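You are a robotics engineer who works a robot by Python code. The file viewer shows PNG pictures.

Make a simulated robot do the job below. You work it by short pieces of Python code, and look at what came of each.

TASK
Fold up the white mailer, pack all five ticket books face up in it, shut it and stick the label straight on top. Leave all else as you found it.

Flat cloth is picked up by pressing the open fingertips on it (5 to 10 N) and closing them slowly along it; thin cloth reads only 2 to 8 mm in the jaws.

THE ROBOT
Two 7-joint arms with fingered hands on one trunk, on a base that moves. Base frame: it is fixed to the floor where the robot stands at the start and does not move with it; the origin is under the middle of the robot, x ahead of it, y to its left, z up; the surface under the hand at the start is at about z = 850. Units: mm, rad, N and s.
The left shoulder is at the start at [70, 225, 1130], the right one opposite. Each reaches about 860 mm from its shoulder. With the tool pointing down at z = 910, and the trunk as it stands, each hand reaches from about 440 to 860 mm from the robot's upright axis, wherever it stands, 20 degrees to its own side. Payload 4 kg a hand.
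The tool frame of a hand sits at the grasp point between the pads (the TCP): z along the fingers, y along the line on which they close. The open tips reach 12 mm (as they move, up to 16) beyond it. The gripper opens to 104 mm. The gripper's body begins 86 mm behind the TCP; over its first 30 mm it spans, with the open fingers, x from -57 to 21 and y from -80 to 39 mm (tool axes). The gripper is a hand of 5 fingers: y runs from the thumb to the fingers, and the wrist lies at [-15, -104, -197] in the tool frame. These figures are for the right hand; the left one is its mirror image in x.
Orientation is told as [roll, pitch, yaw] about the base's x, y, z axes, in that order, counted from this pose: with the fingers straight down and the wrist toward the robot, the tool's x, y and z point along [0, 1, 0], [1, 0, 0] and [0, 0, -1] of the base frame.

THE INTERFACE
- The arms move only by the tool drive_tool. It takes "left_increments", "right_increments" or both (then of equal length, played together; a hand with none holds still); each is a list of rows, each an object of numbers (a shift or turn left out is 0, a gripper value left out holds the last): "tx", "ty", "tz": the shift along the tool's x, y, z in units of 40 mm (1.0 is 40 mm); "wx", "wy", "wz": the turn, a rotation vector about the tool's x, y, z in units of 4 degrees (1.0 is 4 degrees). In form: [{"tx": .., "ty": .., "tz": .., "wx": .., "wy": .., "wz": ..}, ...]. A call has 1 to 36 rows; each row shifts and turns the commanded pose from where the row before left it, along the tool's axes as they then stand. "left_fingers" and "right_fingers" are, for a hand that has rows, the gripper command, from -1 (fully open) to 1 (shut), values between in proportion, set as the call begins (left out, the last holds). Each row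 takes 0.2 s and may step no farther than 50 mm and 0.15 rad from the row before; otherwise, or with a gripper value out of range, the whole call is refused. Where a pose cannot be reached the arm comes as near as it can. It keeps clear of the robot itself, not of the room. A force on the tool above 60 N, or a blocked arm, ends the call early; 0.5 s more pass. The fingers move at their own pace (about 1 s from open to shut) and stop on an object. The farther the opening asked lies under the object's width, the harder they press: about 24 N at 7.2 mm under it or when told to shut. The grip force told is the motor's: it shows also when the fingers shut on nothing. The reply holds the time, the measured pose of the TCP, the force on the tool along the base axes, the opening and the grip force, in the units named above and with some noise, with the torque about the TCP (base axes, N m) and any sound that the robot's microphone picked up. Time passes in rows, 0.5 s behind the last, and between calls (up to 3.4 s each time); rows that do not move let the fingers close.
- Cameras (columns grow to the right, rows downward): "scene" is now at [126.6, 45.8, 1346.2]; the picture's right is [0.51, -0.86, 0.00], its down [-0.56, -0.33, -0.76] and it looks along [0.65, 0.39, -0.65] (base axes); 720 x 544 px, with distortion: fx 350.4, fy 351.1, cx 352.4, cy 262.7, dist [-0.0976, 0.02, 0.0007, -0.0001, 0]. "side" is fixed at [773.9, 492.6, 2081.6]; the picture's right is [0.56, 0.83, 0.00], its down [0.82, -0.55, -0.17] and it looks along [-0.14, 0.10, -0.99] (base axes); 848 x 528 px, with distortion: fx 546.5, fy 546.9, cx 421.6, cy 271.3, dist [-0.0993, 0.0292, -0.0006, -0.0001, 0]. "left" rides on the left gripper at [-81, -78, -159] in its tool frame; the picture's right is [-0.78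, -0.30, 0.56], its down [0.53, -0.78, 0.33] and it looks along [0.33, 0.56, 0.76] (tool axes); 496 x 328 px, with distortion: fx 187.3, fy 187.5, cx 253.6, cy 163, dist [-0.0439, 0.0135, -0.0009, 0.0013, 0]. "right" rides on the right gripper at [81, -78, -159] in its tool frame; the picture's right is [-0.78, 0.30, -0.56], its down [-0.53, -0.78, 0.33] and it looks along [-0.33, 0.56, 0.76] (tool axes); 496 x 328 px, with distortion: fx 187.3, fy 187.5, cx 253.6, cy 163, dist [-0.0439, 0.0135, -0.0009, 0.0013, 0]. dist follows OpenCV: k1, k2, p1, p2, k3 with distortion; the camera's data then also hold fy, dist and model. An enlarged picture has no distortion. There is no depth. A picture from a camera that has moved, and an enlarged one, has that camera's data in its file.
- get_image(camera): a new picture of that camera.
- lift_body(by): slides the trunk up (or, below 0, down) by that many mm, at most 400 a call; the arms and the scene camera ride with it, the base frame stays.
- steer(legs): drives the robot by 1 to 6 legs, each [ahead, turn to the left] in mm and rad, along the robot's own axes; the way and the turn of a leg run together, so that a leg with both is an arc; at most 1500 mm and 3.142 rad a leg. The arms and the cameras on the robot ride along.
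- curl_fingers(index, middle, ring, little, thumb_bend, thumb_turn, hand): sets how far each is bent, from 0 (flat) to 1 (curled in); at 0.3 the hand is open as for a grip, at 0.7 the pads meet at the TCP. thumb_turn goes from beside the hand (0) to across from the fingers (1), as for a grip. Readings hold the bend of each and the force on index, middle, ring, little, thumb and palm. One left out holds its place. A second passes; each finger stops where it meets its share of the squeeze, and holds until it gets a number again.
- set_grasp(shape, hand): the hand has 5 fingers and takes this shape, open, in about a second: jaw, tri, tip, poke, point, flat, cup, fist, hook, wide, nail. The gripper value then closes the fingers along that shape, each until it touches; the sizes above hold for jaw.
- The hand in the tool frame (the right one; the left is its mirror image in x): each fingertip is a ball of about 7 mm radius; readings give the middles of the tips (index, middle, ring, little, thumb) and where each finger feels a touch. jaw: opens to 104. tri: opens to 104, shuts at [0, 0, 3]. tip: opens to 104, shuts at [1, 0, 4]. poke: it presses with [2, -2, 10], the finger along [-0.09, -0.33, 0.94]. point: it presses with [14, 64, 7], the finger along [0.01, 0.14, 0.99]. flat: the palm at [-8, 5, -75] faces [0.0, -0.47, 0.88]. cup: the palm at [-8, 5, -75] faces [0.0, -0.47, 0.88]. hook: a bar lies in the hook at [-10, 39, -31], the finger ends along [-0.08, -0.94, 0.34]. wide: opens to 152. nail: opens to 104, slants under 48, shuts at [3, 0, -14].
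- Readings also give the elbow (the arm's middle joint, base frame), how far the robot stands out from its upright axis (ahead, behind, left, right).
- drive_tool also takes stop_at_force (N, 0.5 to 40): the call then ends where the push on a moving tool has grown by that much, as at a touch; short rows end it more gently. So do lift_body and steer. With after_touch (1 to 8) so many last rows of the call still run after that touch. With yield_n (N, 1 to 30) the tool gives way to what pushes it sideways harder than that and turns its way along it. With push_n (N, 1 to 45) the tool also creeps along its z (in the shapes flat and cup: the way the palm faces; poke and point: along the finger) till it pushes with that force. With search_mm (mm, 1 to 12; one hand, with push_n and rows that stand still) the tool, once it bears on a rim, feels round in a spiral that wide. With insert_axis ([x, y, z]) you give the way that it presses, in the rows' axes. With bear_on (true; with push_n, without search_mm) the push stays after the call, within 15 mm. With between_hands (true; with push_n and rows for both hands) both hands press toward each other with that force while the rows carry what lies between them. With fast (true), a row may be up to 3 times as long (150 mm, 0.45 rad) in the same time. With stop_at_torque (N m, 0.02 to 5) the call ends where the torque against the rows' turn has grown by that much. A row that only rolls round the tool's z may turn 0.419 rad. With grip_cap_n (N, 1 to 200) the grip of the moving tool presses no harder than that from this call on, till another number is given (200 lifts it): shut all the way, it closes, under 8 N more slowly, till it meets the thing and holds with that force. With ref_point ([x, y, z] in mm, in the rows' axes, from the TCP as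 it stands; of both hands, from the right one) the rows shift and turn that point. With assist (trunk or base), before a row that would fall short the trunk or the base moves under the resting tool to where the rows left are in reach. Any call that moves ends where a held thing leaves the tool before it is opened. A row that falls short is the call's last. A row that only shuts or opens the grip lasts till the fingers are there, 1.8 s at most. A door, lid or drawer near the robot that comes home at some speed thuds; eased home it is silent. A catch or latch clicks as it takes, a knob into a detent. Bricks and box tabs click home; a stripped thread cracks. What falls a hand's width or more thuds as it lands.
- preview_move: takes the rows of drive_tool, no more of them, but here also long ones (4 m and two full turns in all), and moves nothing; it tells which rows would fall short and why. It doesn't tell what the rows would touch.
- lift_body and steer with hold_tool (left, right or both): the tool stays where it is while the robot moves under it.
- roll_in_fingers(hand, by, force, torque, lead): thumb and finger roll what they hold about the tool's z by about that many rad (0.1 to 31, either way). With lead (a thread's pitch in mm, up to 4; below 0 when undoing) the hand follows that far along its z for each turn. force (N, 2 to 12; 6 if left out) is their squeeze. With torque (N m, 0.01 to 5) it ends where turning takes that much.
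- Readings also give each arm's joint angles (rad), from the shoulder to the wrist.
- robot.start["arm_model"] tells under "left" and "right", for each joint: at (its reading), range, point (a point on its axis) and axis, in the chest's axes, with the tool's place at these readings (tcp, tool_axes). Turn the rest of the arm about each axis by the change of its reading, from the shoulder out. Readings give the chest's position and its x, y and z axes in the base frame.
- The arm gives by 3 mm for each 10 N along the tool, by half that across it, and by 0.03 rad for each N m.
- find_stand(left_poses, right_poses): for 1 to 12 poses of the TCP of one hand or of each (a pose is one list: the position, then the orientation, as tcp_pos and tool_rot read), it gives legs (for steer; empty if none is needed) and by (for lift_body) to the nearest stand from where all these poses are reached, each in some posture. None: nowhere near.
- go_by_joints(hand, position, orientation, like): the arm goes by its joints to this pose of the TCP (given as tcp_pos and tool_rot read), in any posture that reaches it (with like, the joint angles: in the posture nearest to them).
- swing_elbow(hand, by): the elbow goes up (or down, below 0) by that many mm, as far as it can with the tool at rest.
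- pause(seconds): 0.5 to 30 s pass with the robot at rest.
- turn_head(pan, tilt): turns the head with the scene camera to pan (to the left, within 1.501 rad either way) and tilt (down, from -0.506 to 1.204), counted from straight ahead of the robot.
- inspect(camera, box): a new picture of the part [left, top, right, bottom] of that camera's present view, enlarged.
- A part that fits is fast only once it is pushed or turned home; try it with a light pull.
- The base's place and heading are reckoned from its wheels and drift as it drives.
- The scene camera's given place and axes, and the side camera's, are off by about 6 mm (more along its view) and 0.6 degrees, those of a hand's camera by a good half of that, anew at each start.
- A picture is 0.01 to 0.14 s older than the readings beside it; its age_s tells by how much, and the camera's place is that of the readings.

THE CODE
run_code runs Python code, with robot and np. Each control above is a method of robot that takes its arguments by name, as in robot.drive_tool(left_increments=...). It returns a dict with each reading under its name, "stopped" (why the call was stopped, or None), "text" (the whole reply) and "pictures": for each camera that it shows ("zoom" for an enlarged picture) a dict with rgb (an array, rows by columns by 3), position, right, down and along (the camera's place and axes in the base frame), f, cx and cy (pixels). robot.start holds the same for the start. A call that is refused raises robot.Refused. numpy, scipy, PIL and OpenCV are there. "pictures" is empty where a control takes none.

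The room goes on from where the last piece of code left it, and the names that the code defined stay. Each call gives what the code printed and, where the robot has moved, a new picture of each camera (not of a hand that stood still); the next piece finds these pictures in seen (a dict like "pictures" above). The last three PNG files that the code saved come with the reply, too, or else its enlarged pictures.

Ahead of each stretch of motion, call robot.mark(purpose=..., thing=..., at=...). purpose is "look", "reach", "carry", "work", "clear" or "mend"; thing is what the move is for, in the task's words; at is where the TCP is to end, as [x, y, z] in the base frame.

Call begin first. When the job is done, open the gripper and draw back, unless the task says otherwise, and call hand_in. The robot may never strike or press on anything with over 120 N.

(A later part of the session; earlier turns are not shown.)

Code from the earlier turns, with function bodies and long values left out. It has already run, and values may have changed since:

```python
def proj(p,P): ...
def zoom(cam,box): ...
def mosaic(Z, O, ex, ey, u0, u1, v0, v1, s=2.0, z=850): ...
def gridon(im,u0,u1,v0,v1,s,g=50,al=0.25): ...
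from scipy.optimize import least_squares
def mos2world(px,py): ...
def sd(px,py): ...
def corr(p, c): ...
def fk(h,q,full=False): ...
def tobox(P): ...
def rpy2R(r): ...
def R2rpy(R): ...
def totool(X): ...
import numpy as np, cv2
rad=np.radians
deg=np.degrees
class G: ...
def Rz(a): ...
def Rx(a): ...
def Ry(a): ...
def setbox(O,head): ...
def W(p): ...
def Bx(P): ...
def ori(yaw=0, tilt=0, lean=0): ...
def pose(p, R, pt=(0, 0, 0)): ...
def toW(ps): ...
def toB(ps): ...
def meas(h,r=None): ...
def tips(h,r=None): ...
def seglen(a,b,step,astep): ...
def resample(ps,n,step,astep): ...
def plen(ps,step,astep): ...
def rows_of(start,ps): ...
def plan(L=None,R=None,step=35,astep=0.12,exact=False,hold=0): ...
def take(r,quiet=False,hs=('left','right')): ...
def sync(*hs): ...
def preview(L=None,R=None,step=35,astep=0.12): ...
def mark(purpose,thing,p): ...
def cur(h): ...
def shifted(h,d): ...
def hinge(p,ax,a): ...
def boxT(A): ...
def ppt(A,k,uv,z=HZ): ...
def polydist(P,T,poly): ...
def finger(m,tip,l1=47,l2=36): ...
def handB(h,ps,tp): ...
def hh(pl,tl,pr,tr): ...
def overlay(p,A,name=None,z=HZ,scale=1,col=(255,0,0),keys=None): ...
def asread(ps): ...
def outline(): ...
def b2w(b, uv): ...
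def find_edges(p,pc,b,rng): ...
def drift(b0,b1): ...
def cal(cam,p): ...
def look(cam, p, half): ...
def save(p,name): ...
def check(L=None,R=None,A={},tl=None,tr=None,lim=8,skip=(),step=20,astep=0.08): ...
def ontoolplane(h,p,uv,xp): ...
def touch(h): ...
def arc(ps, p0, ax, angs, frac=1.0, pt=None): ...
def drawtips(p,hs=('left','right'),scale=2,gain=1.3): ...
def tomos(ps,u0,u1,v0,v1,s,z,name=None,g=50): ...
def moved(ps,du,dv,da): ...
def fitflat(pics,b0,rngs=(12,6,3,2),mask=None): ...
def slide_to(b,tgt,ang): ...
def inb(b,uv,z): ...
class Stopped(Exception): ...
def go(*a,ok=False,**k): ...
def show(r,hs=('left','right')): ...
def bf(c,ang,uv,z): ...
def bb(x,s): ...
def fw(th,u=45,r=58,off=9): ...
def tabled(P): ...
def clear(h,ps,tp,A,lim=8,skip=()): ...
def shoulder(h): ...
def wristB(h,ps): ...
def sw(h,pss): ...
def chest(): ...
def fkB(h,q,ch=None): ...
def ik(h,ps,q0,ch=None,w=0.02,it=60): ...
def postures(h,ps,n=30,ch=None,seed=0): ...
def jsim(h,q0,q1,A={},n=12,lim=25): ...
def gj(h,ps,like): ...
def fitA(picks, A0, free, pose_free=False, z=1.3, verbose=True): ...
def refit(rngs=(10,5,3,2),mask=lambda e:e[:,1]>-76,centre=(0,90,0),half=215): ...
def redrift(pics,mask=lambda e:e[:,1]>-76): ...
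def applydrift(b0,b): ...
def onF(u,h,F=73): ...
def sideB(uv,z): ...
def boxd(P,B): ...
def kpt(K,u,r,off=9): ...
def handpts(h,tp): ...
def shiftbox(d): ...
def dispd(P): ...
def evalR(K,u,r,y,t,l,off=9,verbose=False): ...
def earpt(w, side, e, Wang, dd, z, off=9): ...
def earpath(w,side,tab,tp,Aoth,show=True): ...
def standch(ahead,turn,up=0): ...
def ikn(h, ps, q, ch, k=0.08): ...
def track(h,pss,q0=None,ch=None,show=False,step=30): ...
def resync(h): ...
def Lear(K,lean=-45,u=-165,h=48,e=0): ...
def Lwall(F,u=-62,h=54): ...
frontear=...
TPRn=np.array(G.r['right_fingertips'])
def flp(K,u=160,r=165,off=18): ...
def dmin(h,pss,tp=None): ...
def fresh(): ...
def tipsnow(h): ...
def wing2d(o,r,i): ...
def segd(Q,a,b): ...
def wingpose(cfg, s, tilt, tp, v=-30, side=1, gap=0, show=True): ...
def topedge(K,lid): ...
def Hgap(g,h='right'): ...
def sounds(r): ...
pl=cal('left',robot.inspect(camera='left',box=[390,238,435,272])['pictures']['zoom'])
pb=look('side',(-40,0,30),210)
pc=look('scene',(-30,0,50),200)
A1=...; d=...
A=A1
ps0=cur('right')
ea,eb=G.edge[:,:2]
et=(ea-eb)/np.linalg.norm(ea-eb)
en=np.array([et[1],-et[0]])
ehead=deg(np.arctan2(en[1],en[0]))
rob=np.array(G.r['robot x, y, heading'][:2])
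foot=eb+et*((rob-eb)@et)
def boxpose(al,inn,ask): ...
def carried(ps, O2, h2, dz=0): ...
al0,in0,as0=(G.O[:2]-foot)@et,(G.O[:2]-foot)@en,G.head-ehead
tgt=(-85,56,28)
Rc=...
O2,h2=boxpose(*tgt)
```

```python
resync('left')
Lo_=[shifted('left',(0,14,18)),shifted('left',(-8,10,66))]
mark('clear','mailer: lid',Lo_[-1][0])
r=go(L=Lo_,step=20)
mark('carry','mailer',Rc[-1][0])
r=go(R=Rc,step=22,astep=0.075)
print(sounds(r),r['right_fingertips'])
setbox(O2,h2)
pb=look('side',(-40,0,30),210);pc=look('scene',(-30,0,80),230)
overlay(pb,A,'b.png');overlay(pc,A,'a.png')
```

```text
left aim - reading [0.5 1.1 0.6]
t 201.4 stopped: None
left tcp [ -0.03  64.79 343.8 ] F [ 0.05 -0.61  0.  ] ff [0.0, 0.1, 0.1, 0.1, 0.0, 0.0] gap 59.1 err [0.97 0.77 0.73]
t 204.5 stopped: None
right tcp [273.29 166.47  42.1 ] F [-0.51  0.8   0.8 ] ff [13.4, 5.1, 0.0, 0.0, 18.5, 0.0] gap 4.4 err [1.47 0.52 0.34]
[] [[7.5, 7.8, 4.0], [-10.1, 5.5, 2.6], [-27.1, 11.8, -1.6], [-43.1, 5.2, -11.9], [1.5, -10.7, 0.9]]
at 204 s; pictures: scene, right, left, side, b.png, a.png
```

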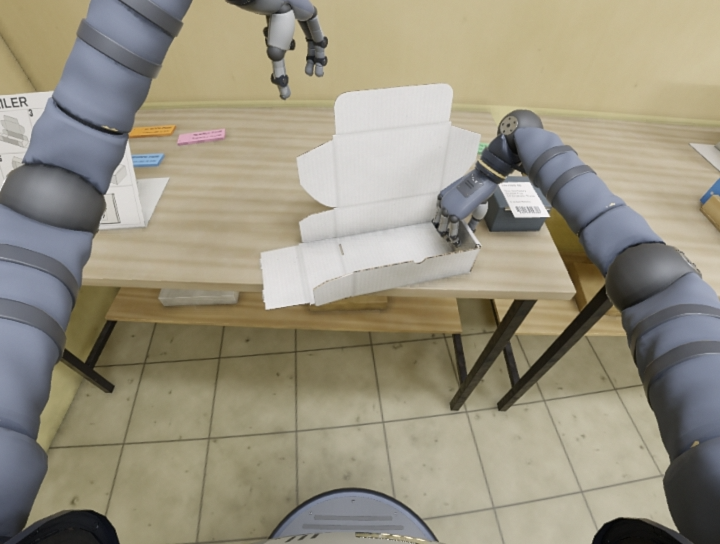

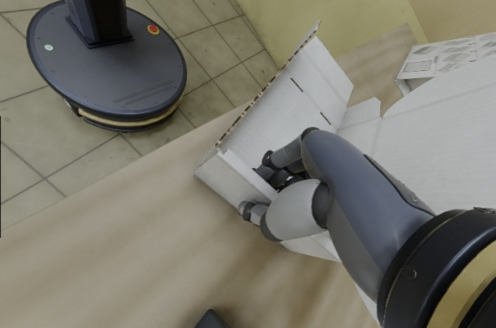

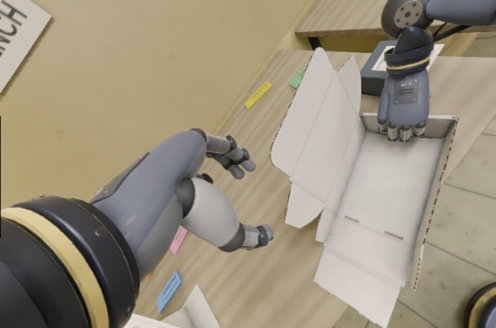

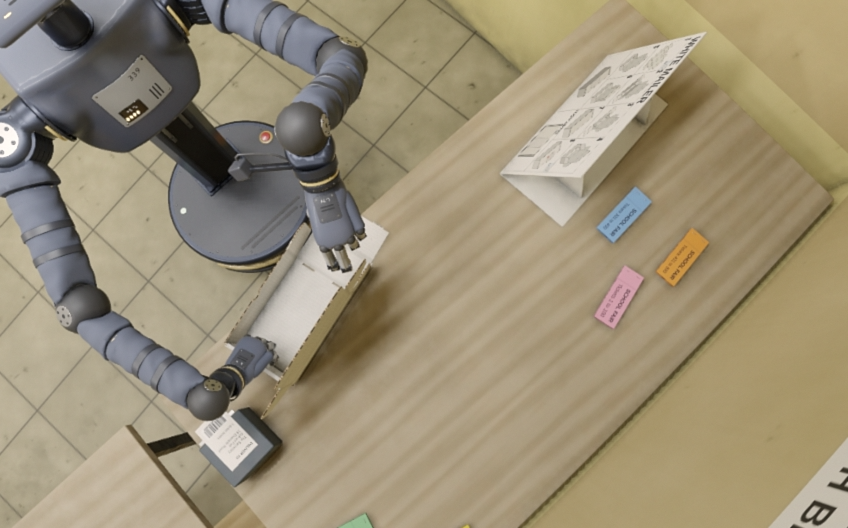

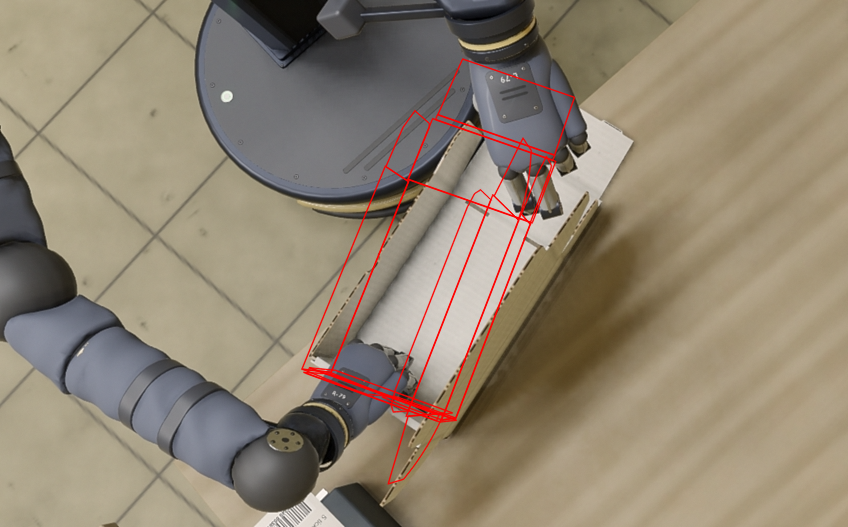

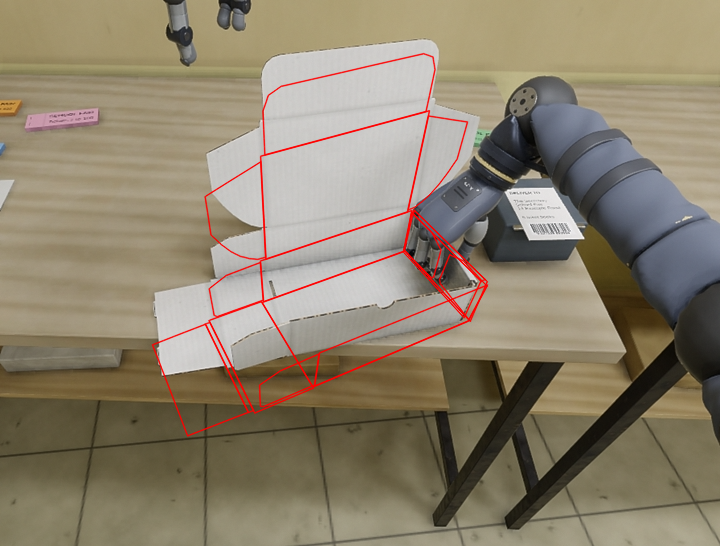

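```python
A1,d=fitA([(pb,'iL',(-279.8,72),(634,142)),(pb,'K',(118.3,77),(447,437)),(pb,'flR',(177.7,275.5),(385,503)),(pb,'F',(118.3,-154),(308,358)),(pc,'base',(-114.6,41),(272,289)),(pc,'F',(118.3,-77),(467,316)),(pc,'F',(118.3,-154),(481,285)),(pc,'iL',(-279.8,72),(155,292)),(pc,'iL',(-279.8,-72),(161,375)),(pc,'KeL',(-191,136.7),(211,247)),(pc,'flL',(-177.7,275.5),(207,154)),(pc,'flR',(177.7,275.5),(481,118)),(pc,'FeL',(-191,-136.7),(231,346))],A,['K','lid','F'],pose_free=True)
shiftbox(d);A=A1;overlay(pc,A,'a.png');print(cur('right')[0],G.head-ehead,(G.O[:2]-foot)@en)
pl=cal('left',robot.inspect(camera='left',box=[350,90,470,170])['pictures']['zoom']);save(pl,'b.png');overlay(pl,A,'c.png',scale=2)
```

```text
{'K': 81.2, 'lid': 6.9, 'F': 81.8} pose [  8.4  28.8 -11.9] res mm [ 2.   4.   7.1  1.4  1.8 13.   4.6  2.6  4.7  0.7  1.3  1.6  4.1]
[117.08 -23.61  41.76] 16.06313661340895 85.37170388726834
at 204 s; pictures: a.png, b.png, c.png
```

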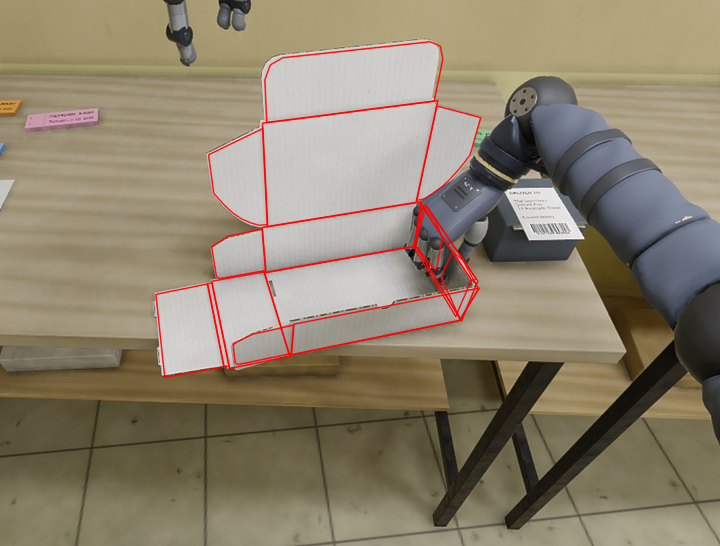

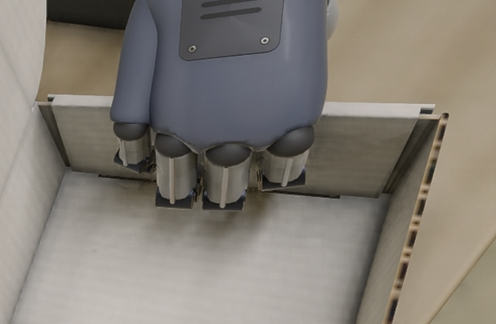

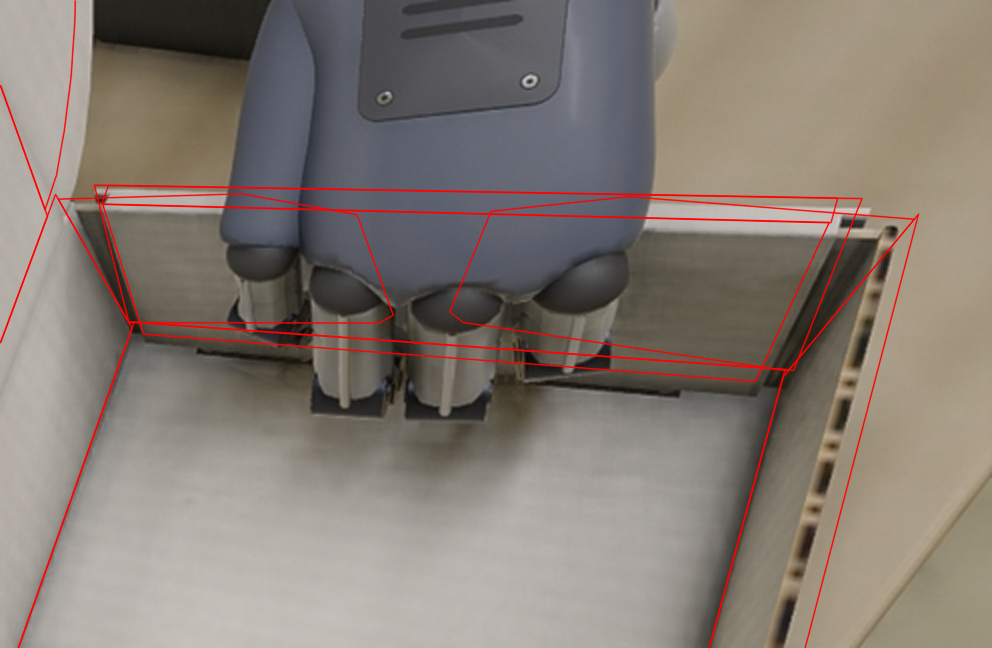

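```python
def fit6(picks,A0,free,z=1.3,verbose=True):
    def mk(x):
        A=dict(A0);A.update(zip(free,x));return A,x[len(free):]
    def f(x):
        A,d=mk(x);Rm=Rz(d[2])@Rx(d[4])@Ry(d[5]);r=[]
        for p,k,uv,px in picks:
            P=W(Rm@ppt(A,k,uv,z)+[d[0],d[1],d[3]]);r+=list((proj(p,P)-px)*np.linalg.norm(P-p['position'])/p['f'])
        return np.r_[r,0.003*(x[:len(free)]-[A0.get(k,0) for k in free]),0.05*d[3:]]
    s=least_squares(f,[A0.get(k,0.) for k in free]+[0]*6);A,d=mk(s.x)
    if verbose: print({k:round(float(A[k]),1) for k in free},'du dv yaw dz rx ry',np.round(d,1),'res',np.round(np.linalg.norm(s.fun[:2*len(picks)].reshape(-1,2),axis=1),1))
    return A,d
picks=[(pb,'iL',(-279.8,72),(634,142)),(pb,'K',(118.3,77),(447,437)),(pb,'flR',(177.7,275.5),(385,503)),(pb,'F',(118.3,-154),(308,358)),(pc,'base',(-114.6,41),(272,289)),(pc,'F',(118.3,-77),(467,316)),(pc,'F',(118.3,-154),(481,285)),(pc,'iL',(-279.8,72),(155,292)),(pc,'iL',(-279.8,-72),(161,375)),(pc,'KeL',(-191,136.7),(211,247)),(pc,'flL',(-177.7,275.5),(207,154)),(pc,'flR',(177.7,275.5),(481,118)),(pc,'FeL',(-191,-136.7),(231,346)),(pl,'F',(118.3,-154),(445,116)),(pl,'K',(118.3,154.5),(36,103)),(pl,'base',(118,77),(68,169))]
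A1,d=fit6(picks,A,['K','lid','F'])
z1=robot.inspect(camera='left',box=[412,126,452,146]);print(z1['text']);save(z1['pictures']['zoom'],'a.png')
z2=robot.inspect(camera='left',box=[358,120,398,142]);save(z2['pictures']['zoom'],'b.png')
z3=robot.inspect(camera='right',box=[188,135,248,185]);save(z3['pictures']['zoom'],'c.png')
```

```text
{'K': 84.4, 'lid': 2.7, 'F': 83.5} du dv yaw dz rx ry [-1.1 -0.6 -0.3  0.3 -0.9 -0.2] res [ 1.   4.1  5.6  0.9  0.9 13.2  5.4  3.5  3.   1.8  1.1  2.4  6.5  7.3  3.4  3.1]
11.71 times; it has an f, cx and cy of its own
at 204 s; pictures: a.png, b.png, c.png
```

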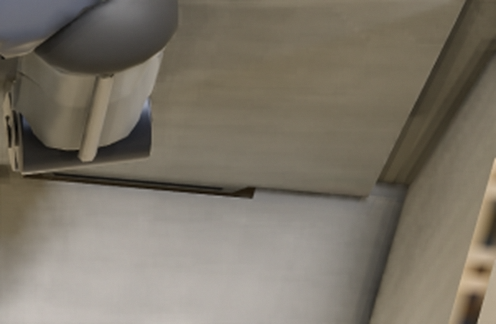

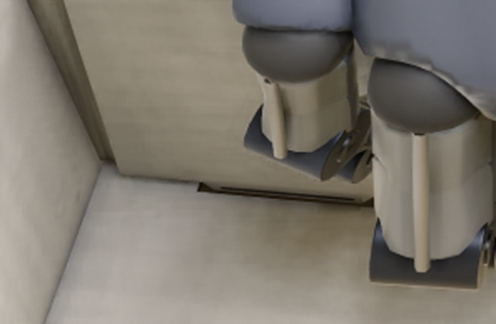

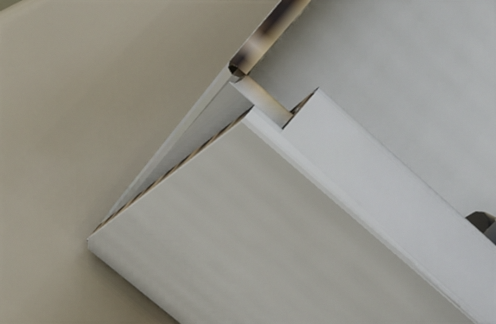

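```python
shiftbox(d);A=A1
al0,in0,as0=(G.O[:2]-foot)@et,(G.O[:2]-foot)@en,G.head-ehead;print(al0,in0,as0)
resync('right');ps0=cur('right');tgt=(-80,56,28)
Rc=[carried(ps0,*boxpose(al0+(tgt[0]-al0)*t,in0+(tgt[1]-in0)*t,as0+(tgt[2]-as0)*t),dz=-1.5*t) for t in (0.5,1)]
print(dmin('right',Rc),sw('right',Rc));pv=robot.preview_move(right_increments=rows_of('right',plan(None,Rc,12,0.04)['right'])) if False else None
mark('carry','mailer',Rc[-1][0])
r=go(R=Rc,step=12,astep=0.04);print(sounds(r))
setbox(*boxpose(*tgt))
mark('work','mailer: right side wall',cur('right')[0])
r=take(robot.drive_tool(right_increments=[{'tx':0}]*5,push_n=18),hs=('right',));print(sounds(r),r['right_fingertips'])
pb=look('side',(-40,0,30),210);pc=look('scene',(-30,0,80),230)
overlay(pb,A,'b.png');overlay(pc,A,'a.png')
```

```text
-78.07015054145357 84.45943826277997 15.80351530756615
right aim - reading [-1.3 -0.4 -0.7]
44 [603, 606]
t 206.2 stopped: None
right tcp [114.28 -25.08  40.8 ] F [ 0.07  0.41 -0.1 ] ff [13.6, 5.9, 0.0, 0.0, 19.3, 0.1] gap 4.7 err [-0.54  0.57  0.93]
[]
t 207.3 stopped: None
right tcp [118.03 -21.48  39.2 ] F [-2.23 -0.83 17.  ] ff [16.3, 7.0, 0.0, 0.0, 21.7, 0.1] gap 4.8 err [-0.44  1.81 -0.67]
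[] [[7.4, 7.5, 3.8], [-10.1, 5.5, 2.6], [-27.1, 11.8, -1.6], [-42.0, 4.0, -11.6], [1.5, -10.7, 0.9]]
at 207 s; pictures: scene, right, side, b.png, a.png
```

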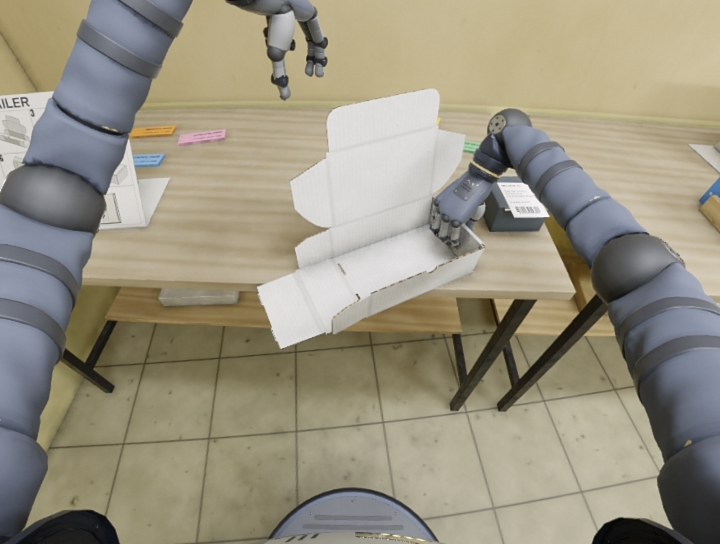

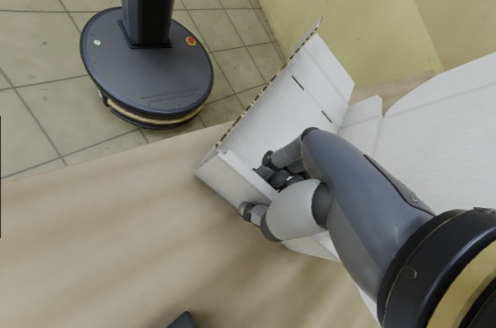

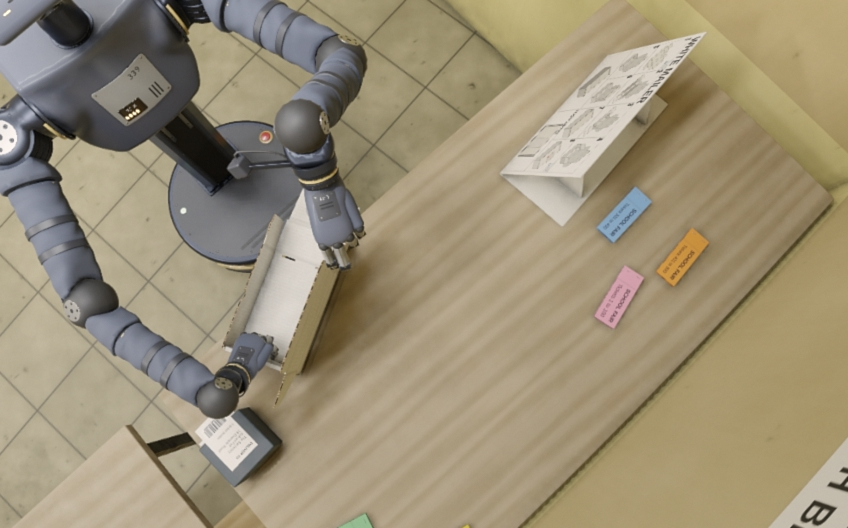

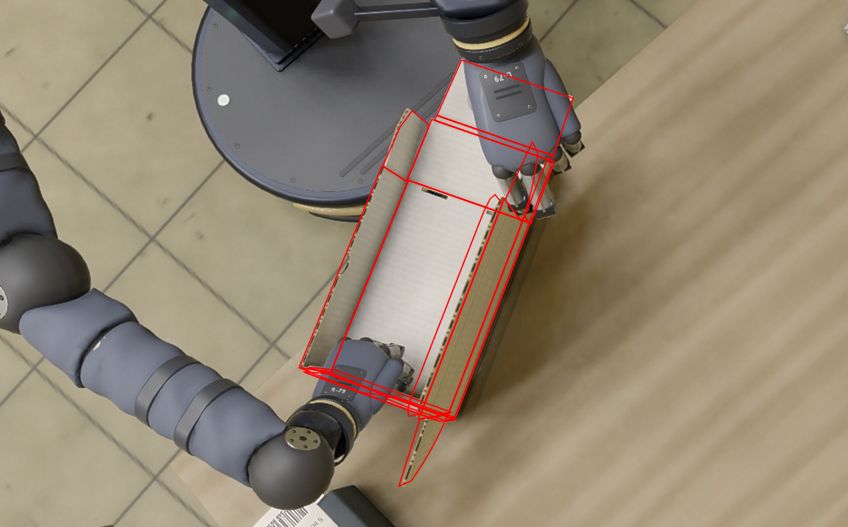

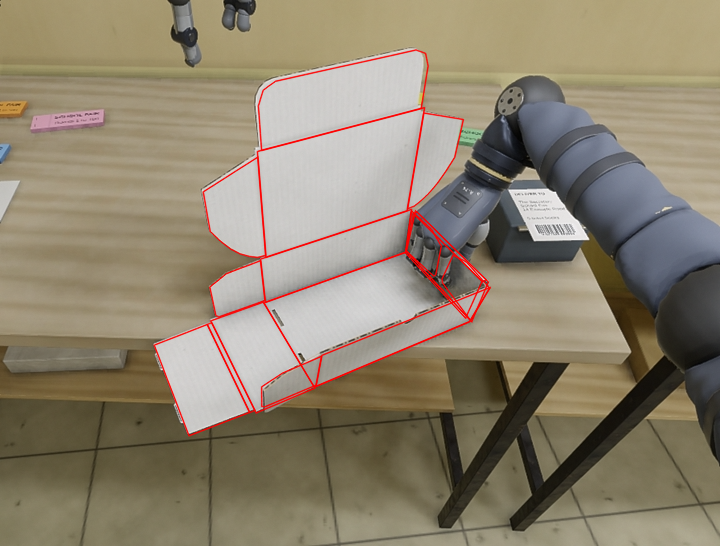

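```python
resync('right')
mark('clear','mailer: right side wall',cur('right')[0]+[0,0,14])
tg=(cur('right')[0]+[0,0,14],ori(94,-4,0));print(cur('right')[1].round(2))
r=go(R=[shifted('right',(0,0,6)),shifted('right',(0,0,8))],rf=1-2*40/152,step=4,hold=2,ok=True);print(sounds(r),r['right_fingertips'],touch('right'))
z1=robot.inspect(camera='left',box=[350,90,470,170]);print(z1['text']);save(z1['pictures']['zoom'],'a.png')
z1=robot.inspect(camera='left',box=[400,122,450,155]);save(z1['pictures']['zoom'],'b.png')
pc=look('scene',(112,-30,40),60);save(pc,'c.png')
```

```text
right aim - reading [  2.   -1.1 -10.9]
[[ 0.14 -0.98  0.14]
 [-0.99 -0.14  0.02]
 [ 0.   -0.14 -0.99]]
t 208.6 stopped: None
right tcp [119.41 -21.13  36.2 ] F [ 0.62 -0.34  0.3 ] ff [0.0, 0.1, 0.0, 0.1, 0.0, 0.1] gap 38.1 err [-0.61  1.43 -0.14]
[] [[5.8, 26.8, 4.2], [-11.1, 25.7, 3.9], [-26.8, 27.7, 0.2], [-43.3, 29.3, -12.2], [-0.2, -27.7, 3.1]] []
3.93 times; it has an f, cx and cy of its own
at 209 s; pictures: scene, right, side, a.png, b.png, c.png
```

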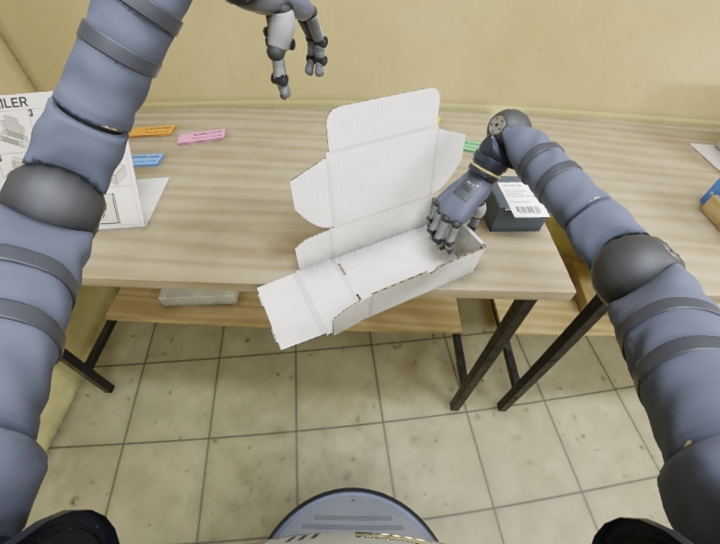

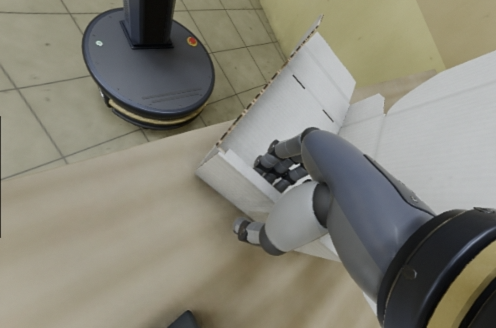

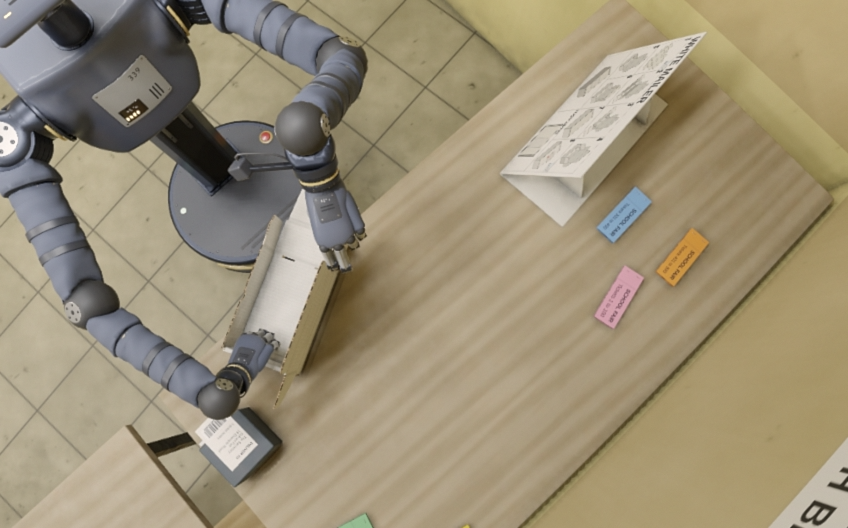

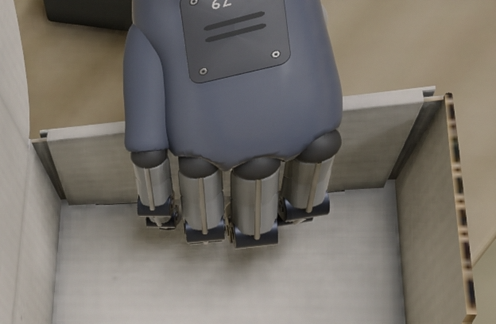

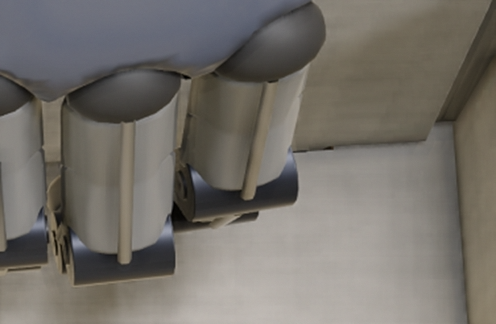

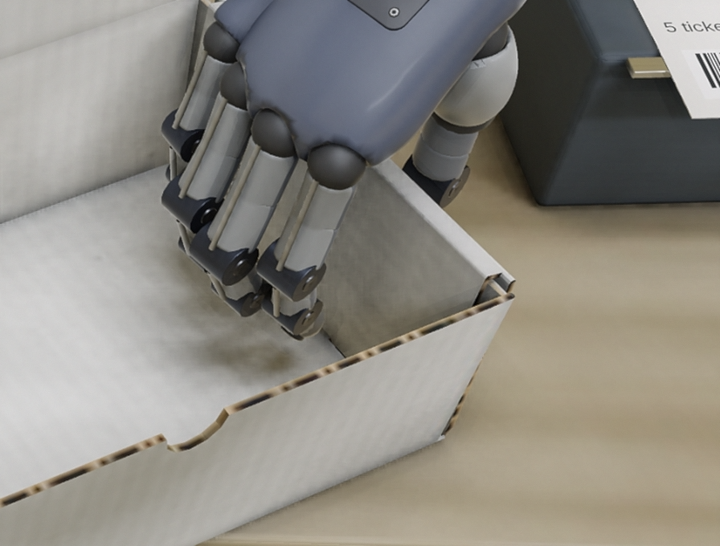

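```python
pb=look('side',(-40,0,30),210);pc=look('scene',(-30,0,80),230)
overlay(pb,A,'b.png');overlay(pc,A,'a.png')
TPL=TPRn*[-1,1,1];IL0=TPL[0]
A={**A,'oR':90,'iR':180,'KeR':90,'FeR':90,'FeL':0,'KeL':0}
backearL=[(-10,85,61,36,88,18,10),(8,87,59,36,87,17,8),(25,88,58,37,85,16,5),(45,88,57,38,80,14,2),(70,87,56,40,72,12,0),(95,85,55,42,62,10,0),(120,84,55,44,50,8,0),(140,84,55,45,41,6,0),(152,84,55,45,35,5,0),(163,84,55,45,31,4,0)]
Lb=earpath('K','L',backearL,TPL,A)
frontearL=[(e,87)+tuple(t[2:]) for t in frontear for e in [t[0]]]
Lf=earpath('F','L',frontearL,TPL,{**A,'KeL':85})
def Rwall(F,u=52,h=54): return pose((u,-77-h*np.cos(rad(F)),1.3+h*np.sin(rad(F))),ori(0,90-F,0))
H40=Hgap(40)
for ps in Lb[-3:]+Lf[-2:]: print(hh(ps,TPL,Rwall(87),Hgap(0)))
print(cur('left'),G.r['left_joint angles'])
```

```text
-10 [-177.   99.   36.] 37 [508] {('index2', 'KeL'): -0.3, ('index1', 'KeL'): 4.7} 397
8 [-178.   79.   36.] 35 [478] {('index2', 'KeL'): 1.8, ('index1', 'KeL'): 7.2} 393
25 [-175.   62.   37.] 35 [445] {('index2', 'KeL'): 3.1} 385
45 [-165.   44.   38.] 36 [405] {('index2', 'KeL'): 3.9} 372
70 [-146.   29.   40.] 36 [370] {('index2', 'KeL'): 4.6} 350
95 [-122.   25.   42.] 36 [356] {('index2', 'KeL'): 5.2} 327
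120 [-98.  29.  44.] 38 [361] {('index2', 'KeL'): 5.5} 304
140 [-82.  39.  45.] 40 [380] {('index2', 'KeL'): 5.3} 290
152 [-74.  48.  45.] 41 [395] {('index2', 'KeL'): 5.2} 284
163 [-68.  57.  45.] 42 [410] {('index2', 'KeL'): 4.8} 281
-10 [-177.  -98.   38.] 38 [320] {('index2', 'FeL'): -4.2, ('index1', 'FeL'): 2.3} 383
8 [-178.  -79.   38.] 37 [340] {('index2', 'FeL'): -1.3, ('index1', 'FeL'): 2.7} 382
25 [-175.  -62.   38.] 36 [360] {('index2', 'FeL'): 0.5, ('index1', 'FeL'): 4.4} 376
45 [-165.  -45.   39.] 36 [369] {('index2', 'FeL'): 2.9} 365
70 [-146.  -29.   41.] 37 [380] {('index2', 'FeL'): 4.8} 346
95 [-122.  -24.   43.] 39 [396] {('index2', 'FeL'): 5.3} 322
120 [-98. -27.  45.] 41 [411] {('index2', 'FeL'): 4.9} 299
140 [-82. -37.  46.] 43 [422] {('ring1', 'KeL'): -1.1, ('ring2', 'KeL'): -0.1, ('little1', 'KeL'): 2.9, ('little2', 'KeL'): 3.9, ('index2', 'FeL'): 4.2} 282
155 [-72. -48.  46.] 43 [429] {('ring1', 'KeL'): 2.9, ('index2', 'FeL'): 3.4, ('ring2', 'KeL'): 3.9} 273
166 [-67. -58.  46.] 44 [431] {('index2', 'FeL'): 2.8, ('index1', 'FeL'): 8.7} 269
(69.2, 'cam', 'cam')
(47.1, 'cam', 'cam')
(37.4, 'cam', 'cam')
(105.6, 'indexT', 'index2')
(99.3, 'indexT', 'index2')
(array([-130.07,  124.11,  343.07]), array([[-0.59,  0.81,  0.05],
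       [ 0.81,  0.59,  0.03],
       [-0.  ,  0.06, -1.  ]])) [1.511, 0.318, -0.735, 1.381, 1.009, -1.689, 0.319]
at 209 s; pictures: b.png, a.png
```

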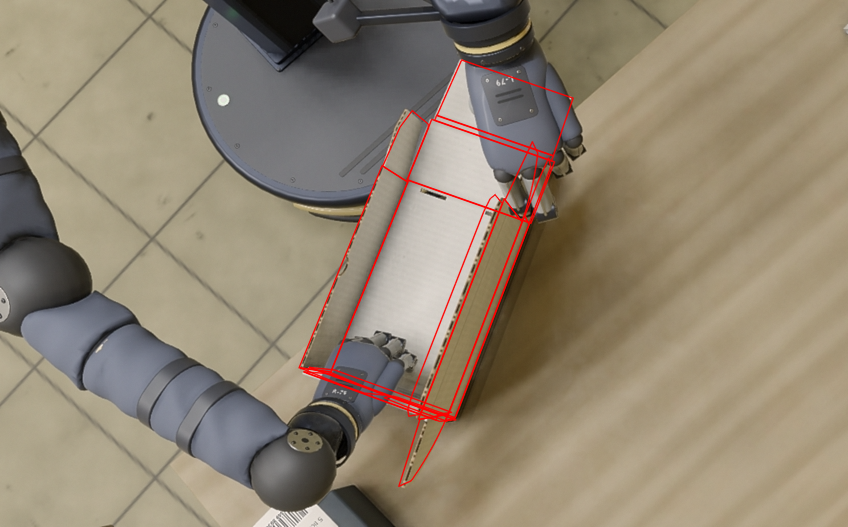

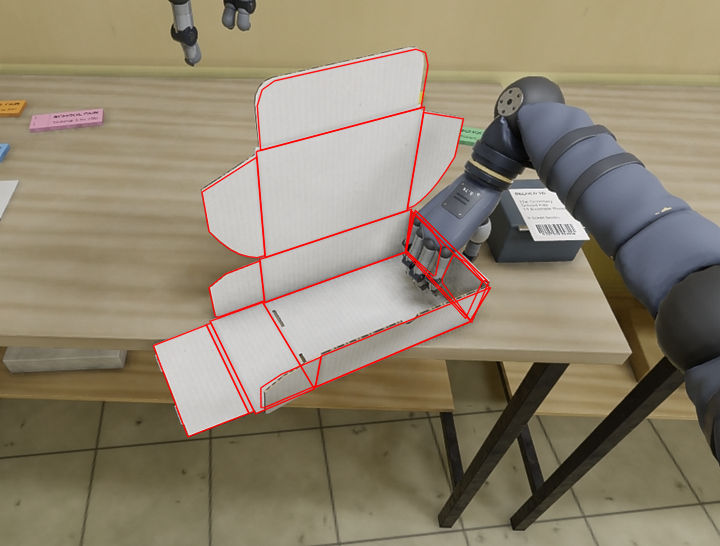

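```python
frontearL=[(-10,87,61,38,98,24,-8),(8,87,59,38,97,22,-4),(25,87,58,39,96,19,0),(45,87,57,41,94,16,0),(70,87,56,44,92,13,0),(95,87,55,48,90,9,0),(120,87,54,53,90,6,0),(140,87,53,55,92,4,0),(155,87,53,55,96,4,0),(165,87,53,54,99,4,0)]
Lf=earpath('F','L',frontearL,TPL,{**A,'KeL':85})
resync('left');resync('right')
Lw=[pose((-235,135,290),ori(-66,6,-2)),pose((-275,135,150),ori(-80,14,-7)),pose((-212,112,44),ori(-88,18,-10),IL0)]
Rw=[(cur('right')[0]+[-3,0,64],ori(80,-6,0)),pose((95,-45,112),ori(50,0,0)),pose((62,-84,108),ori(12,6,0)),Rwall(83,56,97)]
check(L=Lw,R=Rw,A=A,lim=14);check(L=Lw[-1:],A=A,tl=TPL,lim=14) if False else print(clear('left',Lw[-1],TPL,A,lim=25))
print(dmin('right',Rw),clear('right',Rwall(83,56),H40,A,lim=14),clear('right',Rwall(87,56),Hgap(0),A,lim=14,skip=('F',)))
preview(L=Lw+Lb,R=Rw+[Rwall(83,56)])
```

```text
-10 [-177.  -98.   38.] 38 [320] {('index2', 'FeL'): -4.2, ('index1', 'FeL'): 2.3} 383
8 [-178.  -79.   38.] 37 [340] {('index2', 'FeL'): -1.3, ('index1', 'FeL'): 2.7} 382
25 [-175.  -62.   39.] 37 [360] {('index2', 'FeL'): 0.5, ('index1', 'FeL'): 4.8} 376
45 [-165.  -45.   41.] 38 [368] {('index2', 'FeL'): 2.9} 365
70 [-146.  -30.   44.] 40 [379] {('index2', 'FeL'): 4.8} 346
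95 [-122.  -24.   48.] 44 [388] {('index2', 'FeL'): 5.1} 322
120 [-99. -29.  53.] 49 [398] {('index2', 'FeL'): 4.4} 299
140 [-83. -39.  55.] 52 [406] {('index2', 'FeL'): 3.5} 284
155 [-74. -50.  55.] 52 [415] {('index2', 'FeL'): 3.0} 275
165 [-69. -58.  54.] 52 [421] {('index2', 'FeL'): 2.5} 271
left aim - reading [ 0.4 -1.1  1. ]
right aim - reading [ 0.6 -1.4  0.7]
22 hands (273.6, 'indexT', 'palm', 1) [(('left', 'th2', 'table'), (0.0, 21)), (('left', 'thumbT', 'table'), (0.0, 21)), (('right', 'middleT', 'iR'), (12.2, 2)), (('right', 'middleT', 'rR'), (12.3, 2)), (('right', 'indexT', 'iR'), (12.4, 0)), (('right', 'ringT', 'rR'), (13.2, 2)), (('right', 'ringT', 'iR'), (13.2, 2)), (('right', 'index3', 'iR'), (13.8, 0))]
{}
47 {('little3', 'rR'): 6.7, ('little3', 'iR'): 6.7, ('littleT', 'iR'): 7.1, ('little2', 'rR'): 7.3, ('little2', 'iR'): 7.3, ('littleT', 'rR'): 7.7, ('little3', 'FeR'): 11.0} {('little2', 'rR'): 5.8, ('little2', 'iR'): 5.8, ('little3', 'rR'): 6.5, ('little3', 'iR'): 6.5, ('littleT', 'iR'): 7.1, ('littleT', 'rR'): 8.5, ('little2', 'FeR'): 10.7}
22 rows: every row is in reach
left fingertips at the last pose, as now bent (base frame): [[487.0, 393.0, 888.0], [485.0, 411.0, 888.0], [435.0, 422.0, 944.0], [433.0, 433.0, 951.0], [411.0, 395.0, 884.0]]
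right fingertips at the last pose, as now bent (base frame): [[494.0, 227.0, 904.0], [503.0, 213.0, 904.0], [514.0, 201.0, 908.0], [523.0, 187.0, 920.0], [453.0, 189.0, 898.0]]
at 209 s; pictures: scene, side
```

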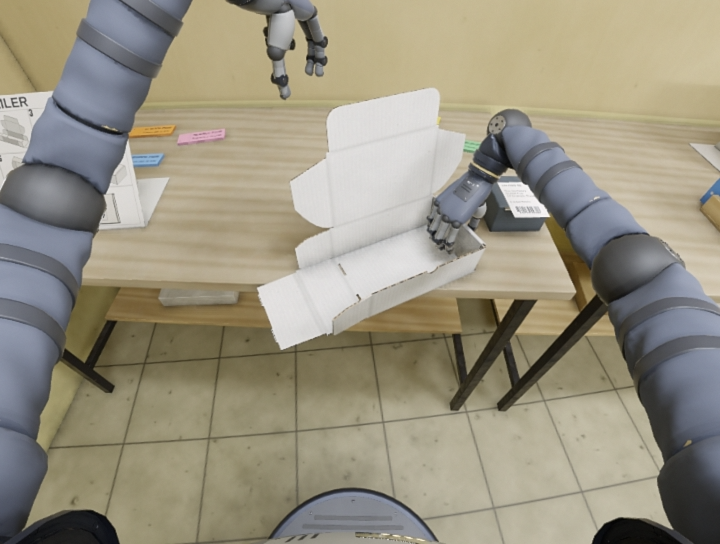

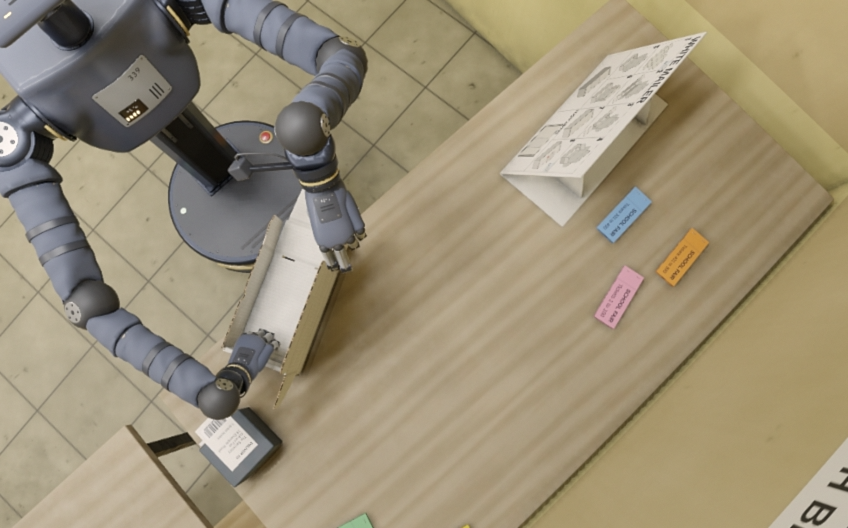

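```python
mark('reach','mailer: left back ear',Lw[-1][0])
r=take(robot.set_grasp(shape='point',hand='left'),hs=('left',));print(r['left_fingertips'],sounds(r))
Rw[-1]=Rwall(83,52,97);Rw[-2]=pose((58,-84,108),ori(12,6,0))
r=go(L=Lw,R=Rw,step=35);print(sounds(r),r['left_fingertips'])
pr_=cal('right',robot.get_image(camera='right')['pictures']['right']);overlay(pr_,A,'c.png',scale=2)
pb=look('side',(-20,0,30),190);pc=look('scene',(-30,0,60),200)
overlay(pb,A,'b.png');overlay(pc,A,'a.png')
```

```text
t 210.2 stopped: None
left tcp [-129.92  124.77  342.6 ] F [ 0.14  0.02 -0.3 ] ff [0.0, 0.0, 0.1, 0.1, 0.0, 0.0] gap 0.2 err [-0.61  1.04 -1.08]
[[-13.7, 64.0, 0.5], [8.2, -8.0, -50.8], [24.5, -10.5, -59.7], [36.7, -8.9, -61.0], [-17.3, 32.1, -27.0]] []
t 214.4 stopped: None
left tcp [-271.5   124.45   22.  ] F [-0.84 -0.13  0.1 ] ff [0.1, 0.1, 0.0, 0.0, 0.0, 0.0] gap 96.2 err [0.3  0.55 0.52]
right tcp [ 51.74 -89.85  98.3 ] F [-0.16  0.62 -0.6 ] ff [0.0, 0.0, 0.1, 0.0, 0.0, 0.0] gap 39.5 err [-0.26 -1.03  0.72]
[] [[-13.4, 62.7, -0.4], [9.5, -7.4, -56.7], [25.2, -10.6, -62.9], [36.0, -8.7, -67.2], [-18.4, 30.9, -26.7]]
at 214 s; pictures: scene, right, left, side, c.png, b.png, a.png
```

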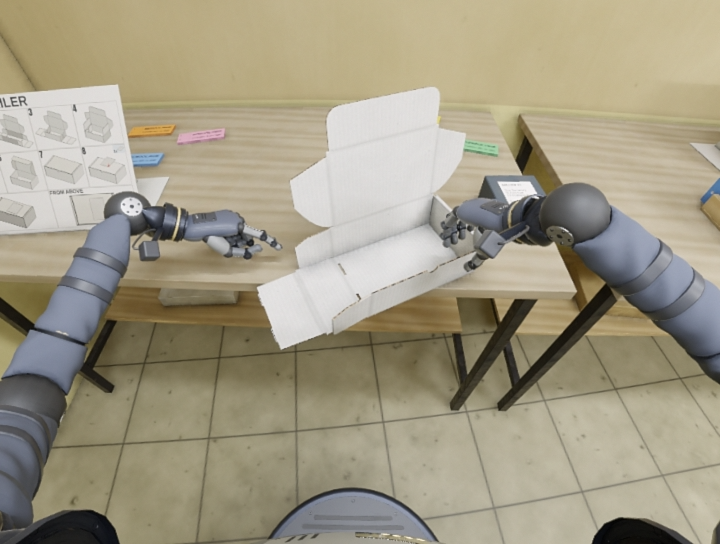

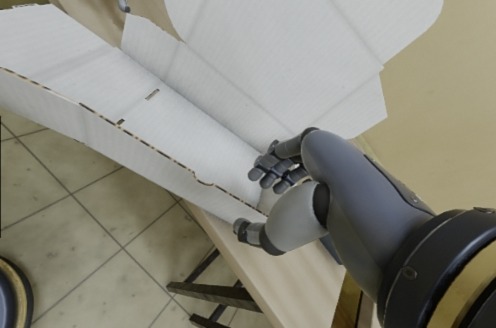

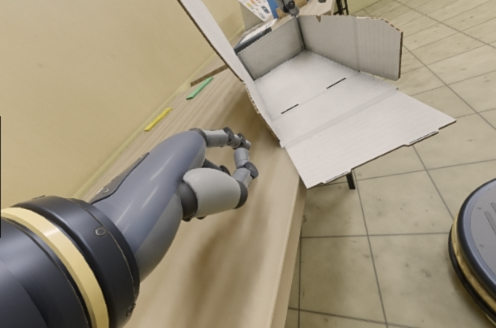

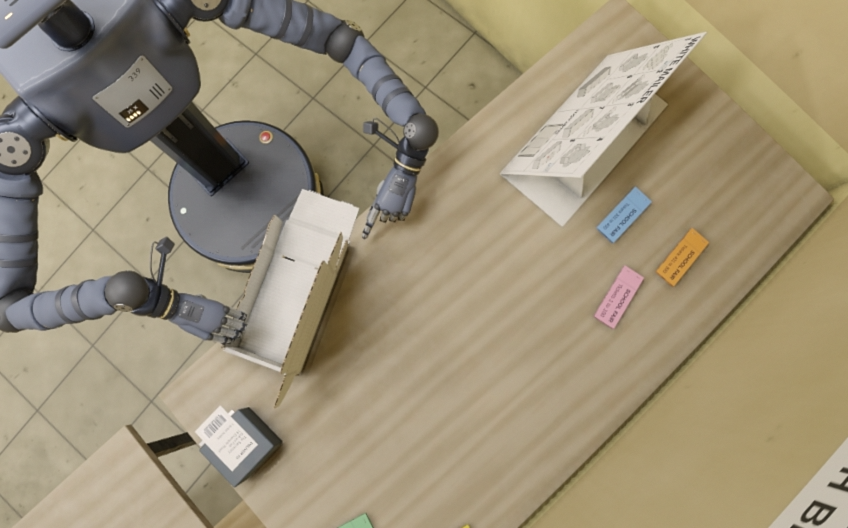

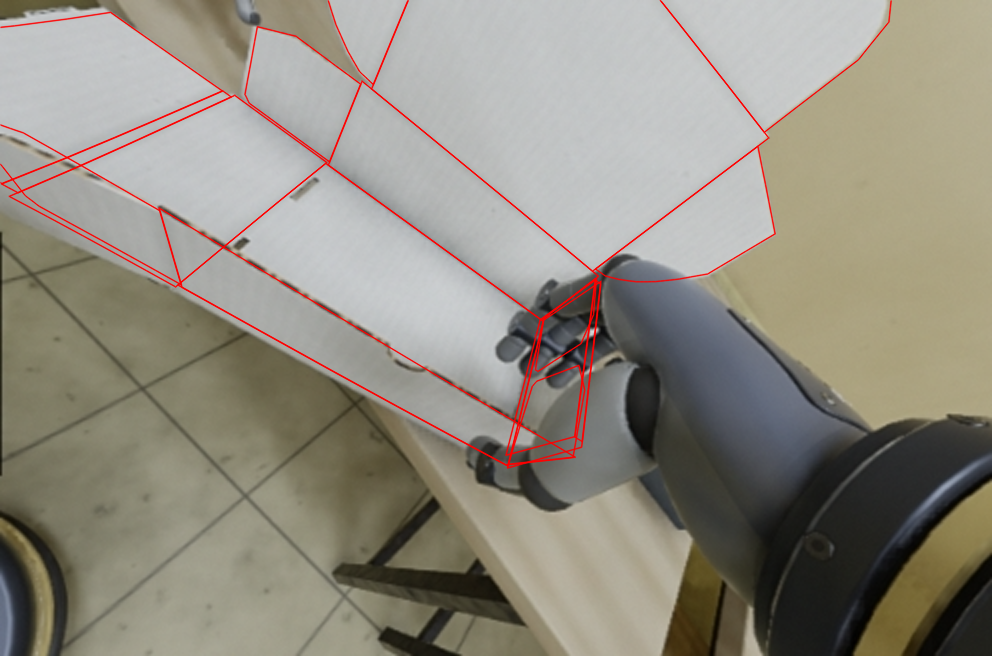

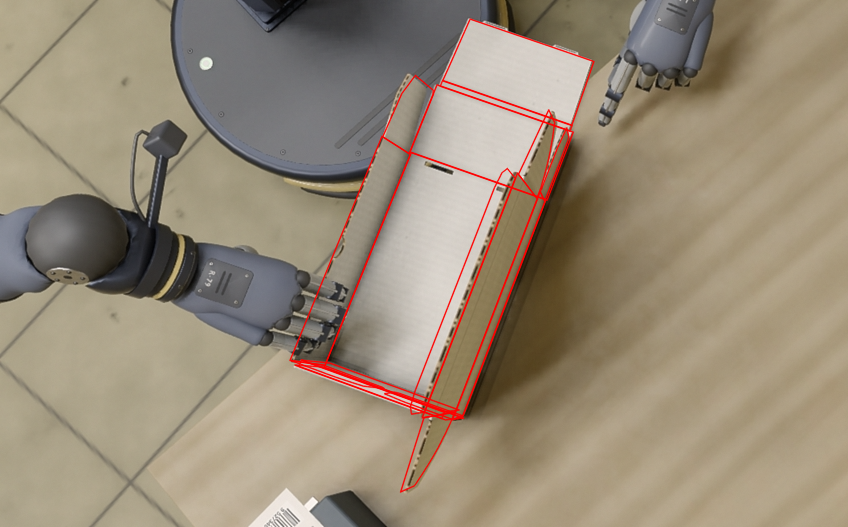

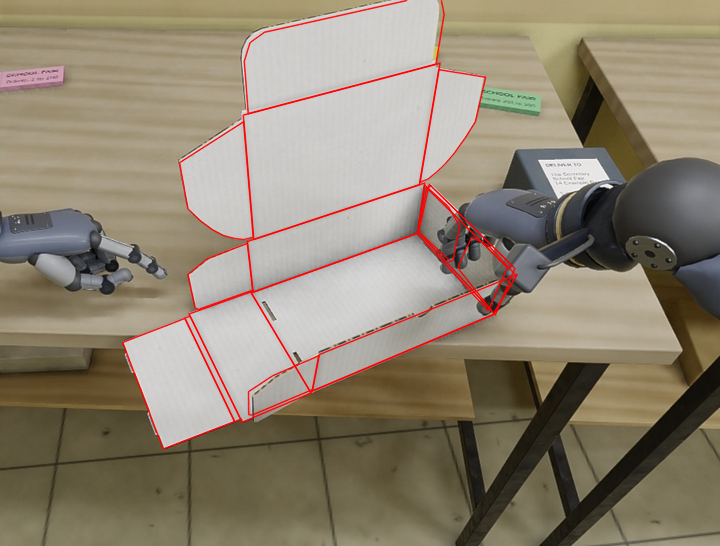

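```python
mark('reach','mailer: front wall',Rwall(83,52)[0])
r=go(R=[Rwall(83,52)],step=16)
r=take(robot.drive_tool(right_increments=[{'tx':0}],right_fingers=1),hs=('right',));print(touch('right'),r['right_fingertips'],sounds(r))
mark('work','mailer: front wall',Rwall(88,52)[0])
rows=[{'tx':0}]*2+[{'ty':1.4/40,'wx':1.5/4}]*3+[{'tx':0}]*2
r=take(robot.drive_tool(right_increments=rows,push_n=13,bear_on=True),hs=('right',));print(touch('right'),r['right_fingertips'],sounds(r))
resync('right')
pb=look('side',(-20,0,30),190);pc=look('scene',(-30,0,60),200)
A={**A,'F':88,'FeL':-6};overlay(pb,A,'b.png');overlay(pc,A,'a.png')
```

```text
t 215.4 stopped: None
right tcp [ 52.19 -82.85  53.7 ] F [-0.2 -0.1  0.5] ff [0.1, 0.0, 0.0, 0.0, 0.0, 0.0] gap 39.5 err [ 0.19  0.73 -1.2 ]
t 217.7 stopped: None
right tcp [ 52.11 -82.29  55.2 ] F [-0.88  0.65  0.9 ] ff [12.7, 6.8, 1.5, 1.2, 22.5, 0.0] gap 0.3 err [0.11 1.29 0.3 ]
['right_touch: [[7.0, 1.4, 4.4], [-9.4, -0.7, 3.7], [-25.3, -1.7, -1.2], [-41.4, -3.1, -11.6], [0.2, -2.7, 2.2]]'] [[5.6, 4.9, 3.5], [-10.3, 4.1, 4.6], [-26.9, 3.2, -1.1], [-42.8, 2.6, -12.8], [1.2, -8.0, 2.2]] []
t 219.3 stopped: None
heard: click, click
right tcp [ 52.46 -77.95  52.9 ] F [ 0.26 -2.68 11.7 ] ff [14.0, 7.3, 1.2, 0.8, 25.4, 0.0] gap 0.3 err [ 0.46  5.63 -2.  ]
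['right_touch: [[6.0, 0.0, 3.6], [-10.1, -2.1, 3.3], [-26.7, -3.5, -1.0], [-42.3, -3.5, -12.9], [0.4, -3.9, 1.7]]'] [[5.8, 3.7, 3.7], [-10.6, 3.1, 3.5], [-26.9, 3.2, -1.1], [-41.9, 1.4, -13.0], [1.2, -8.0, 2.2]] ['heard: click, click']
right aim - reading [-0.  -0.3 -7.2]
at 219 s; pictures: scene, right, side, b.png, a.png
```

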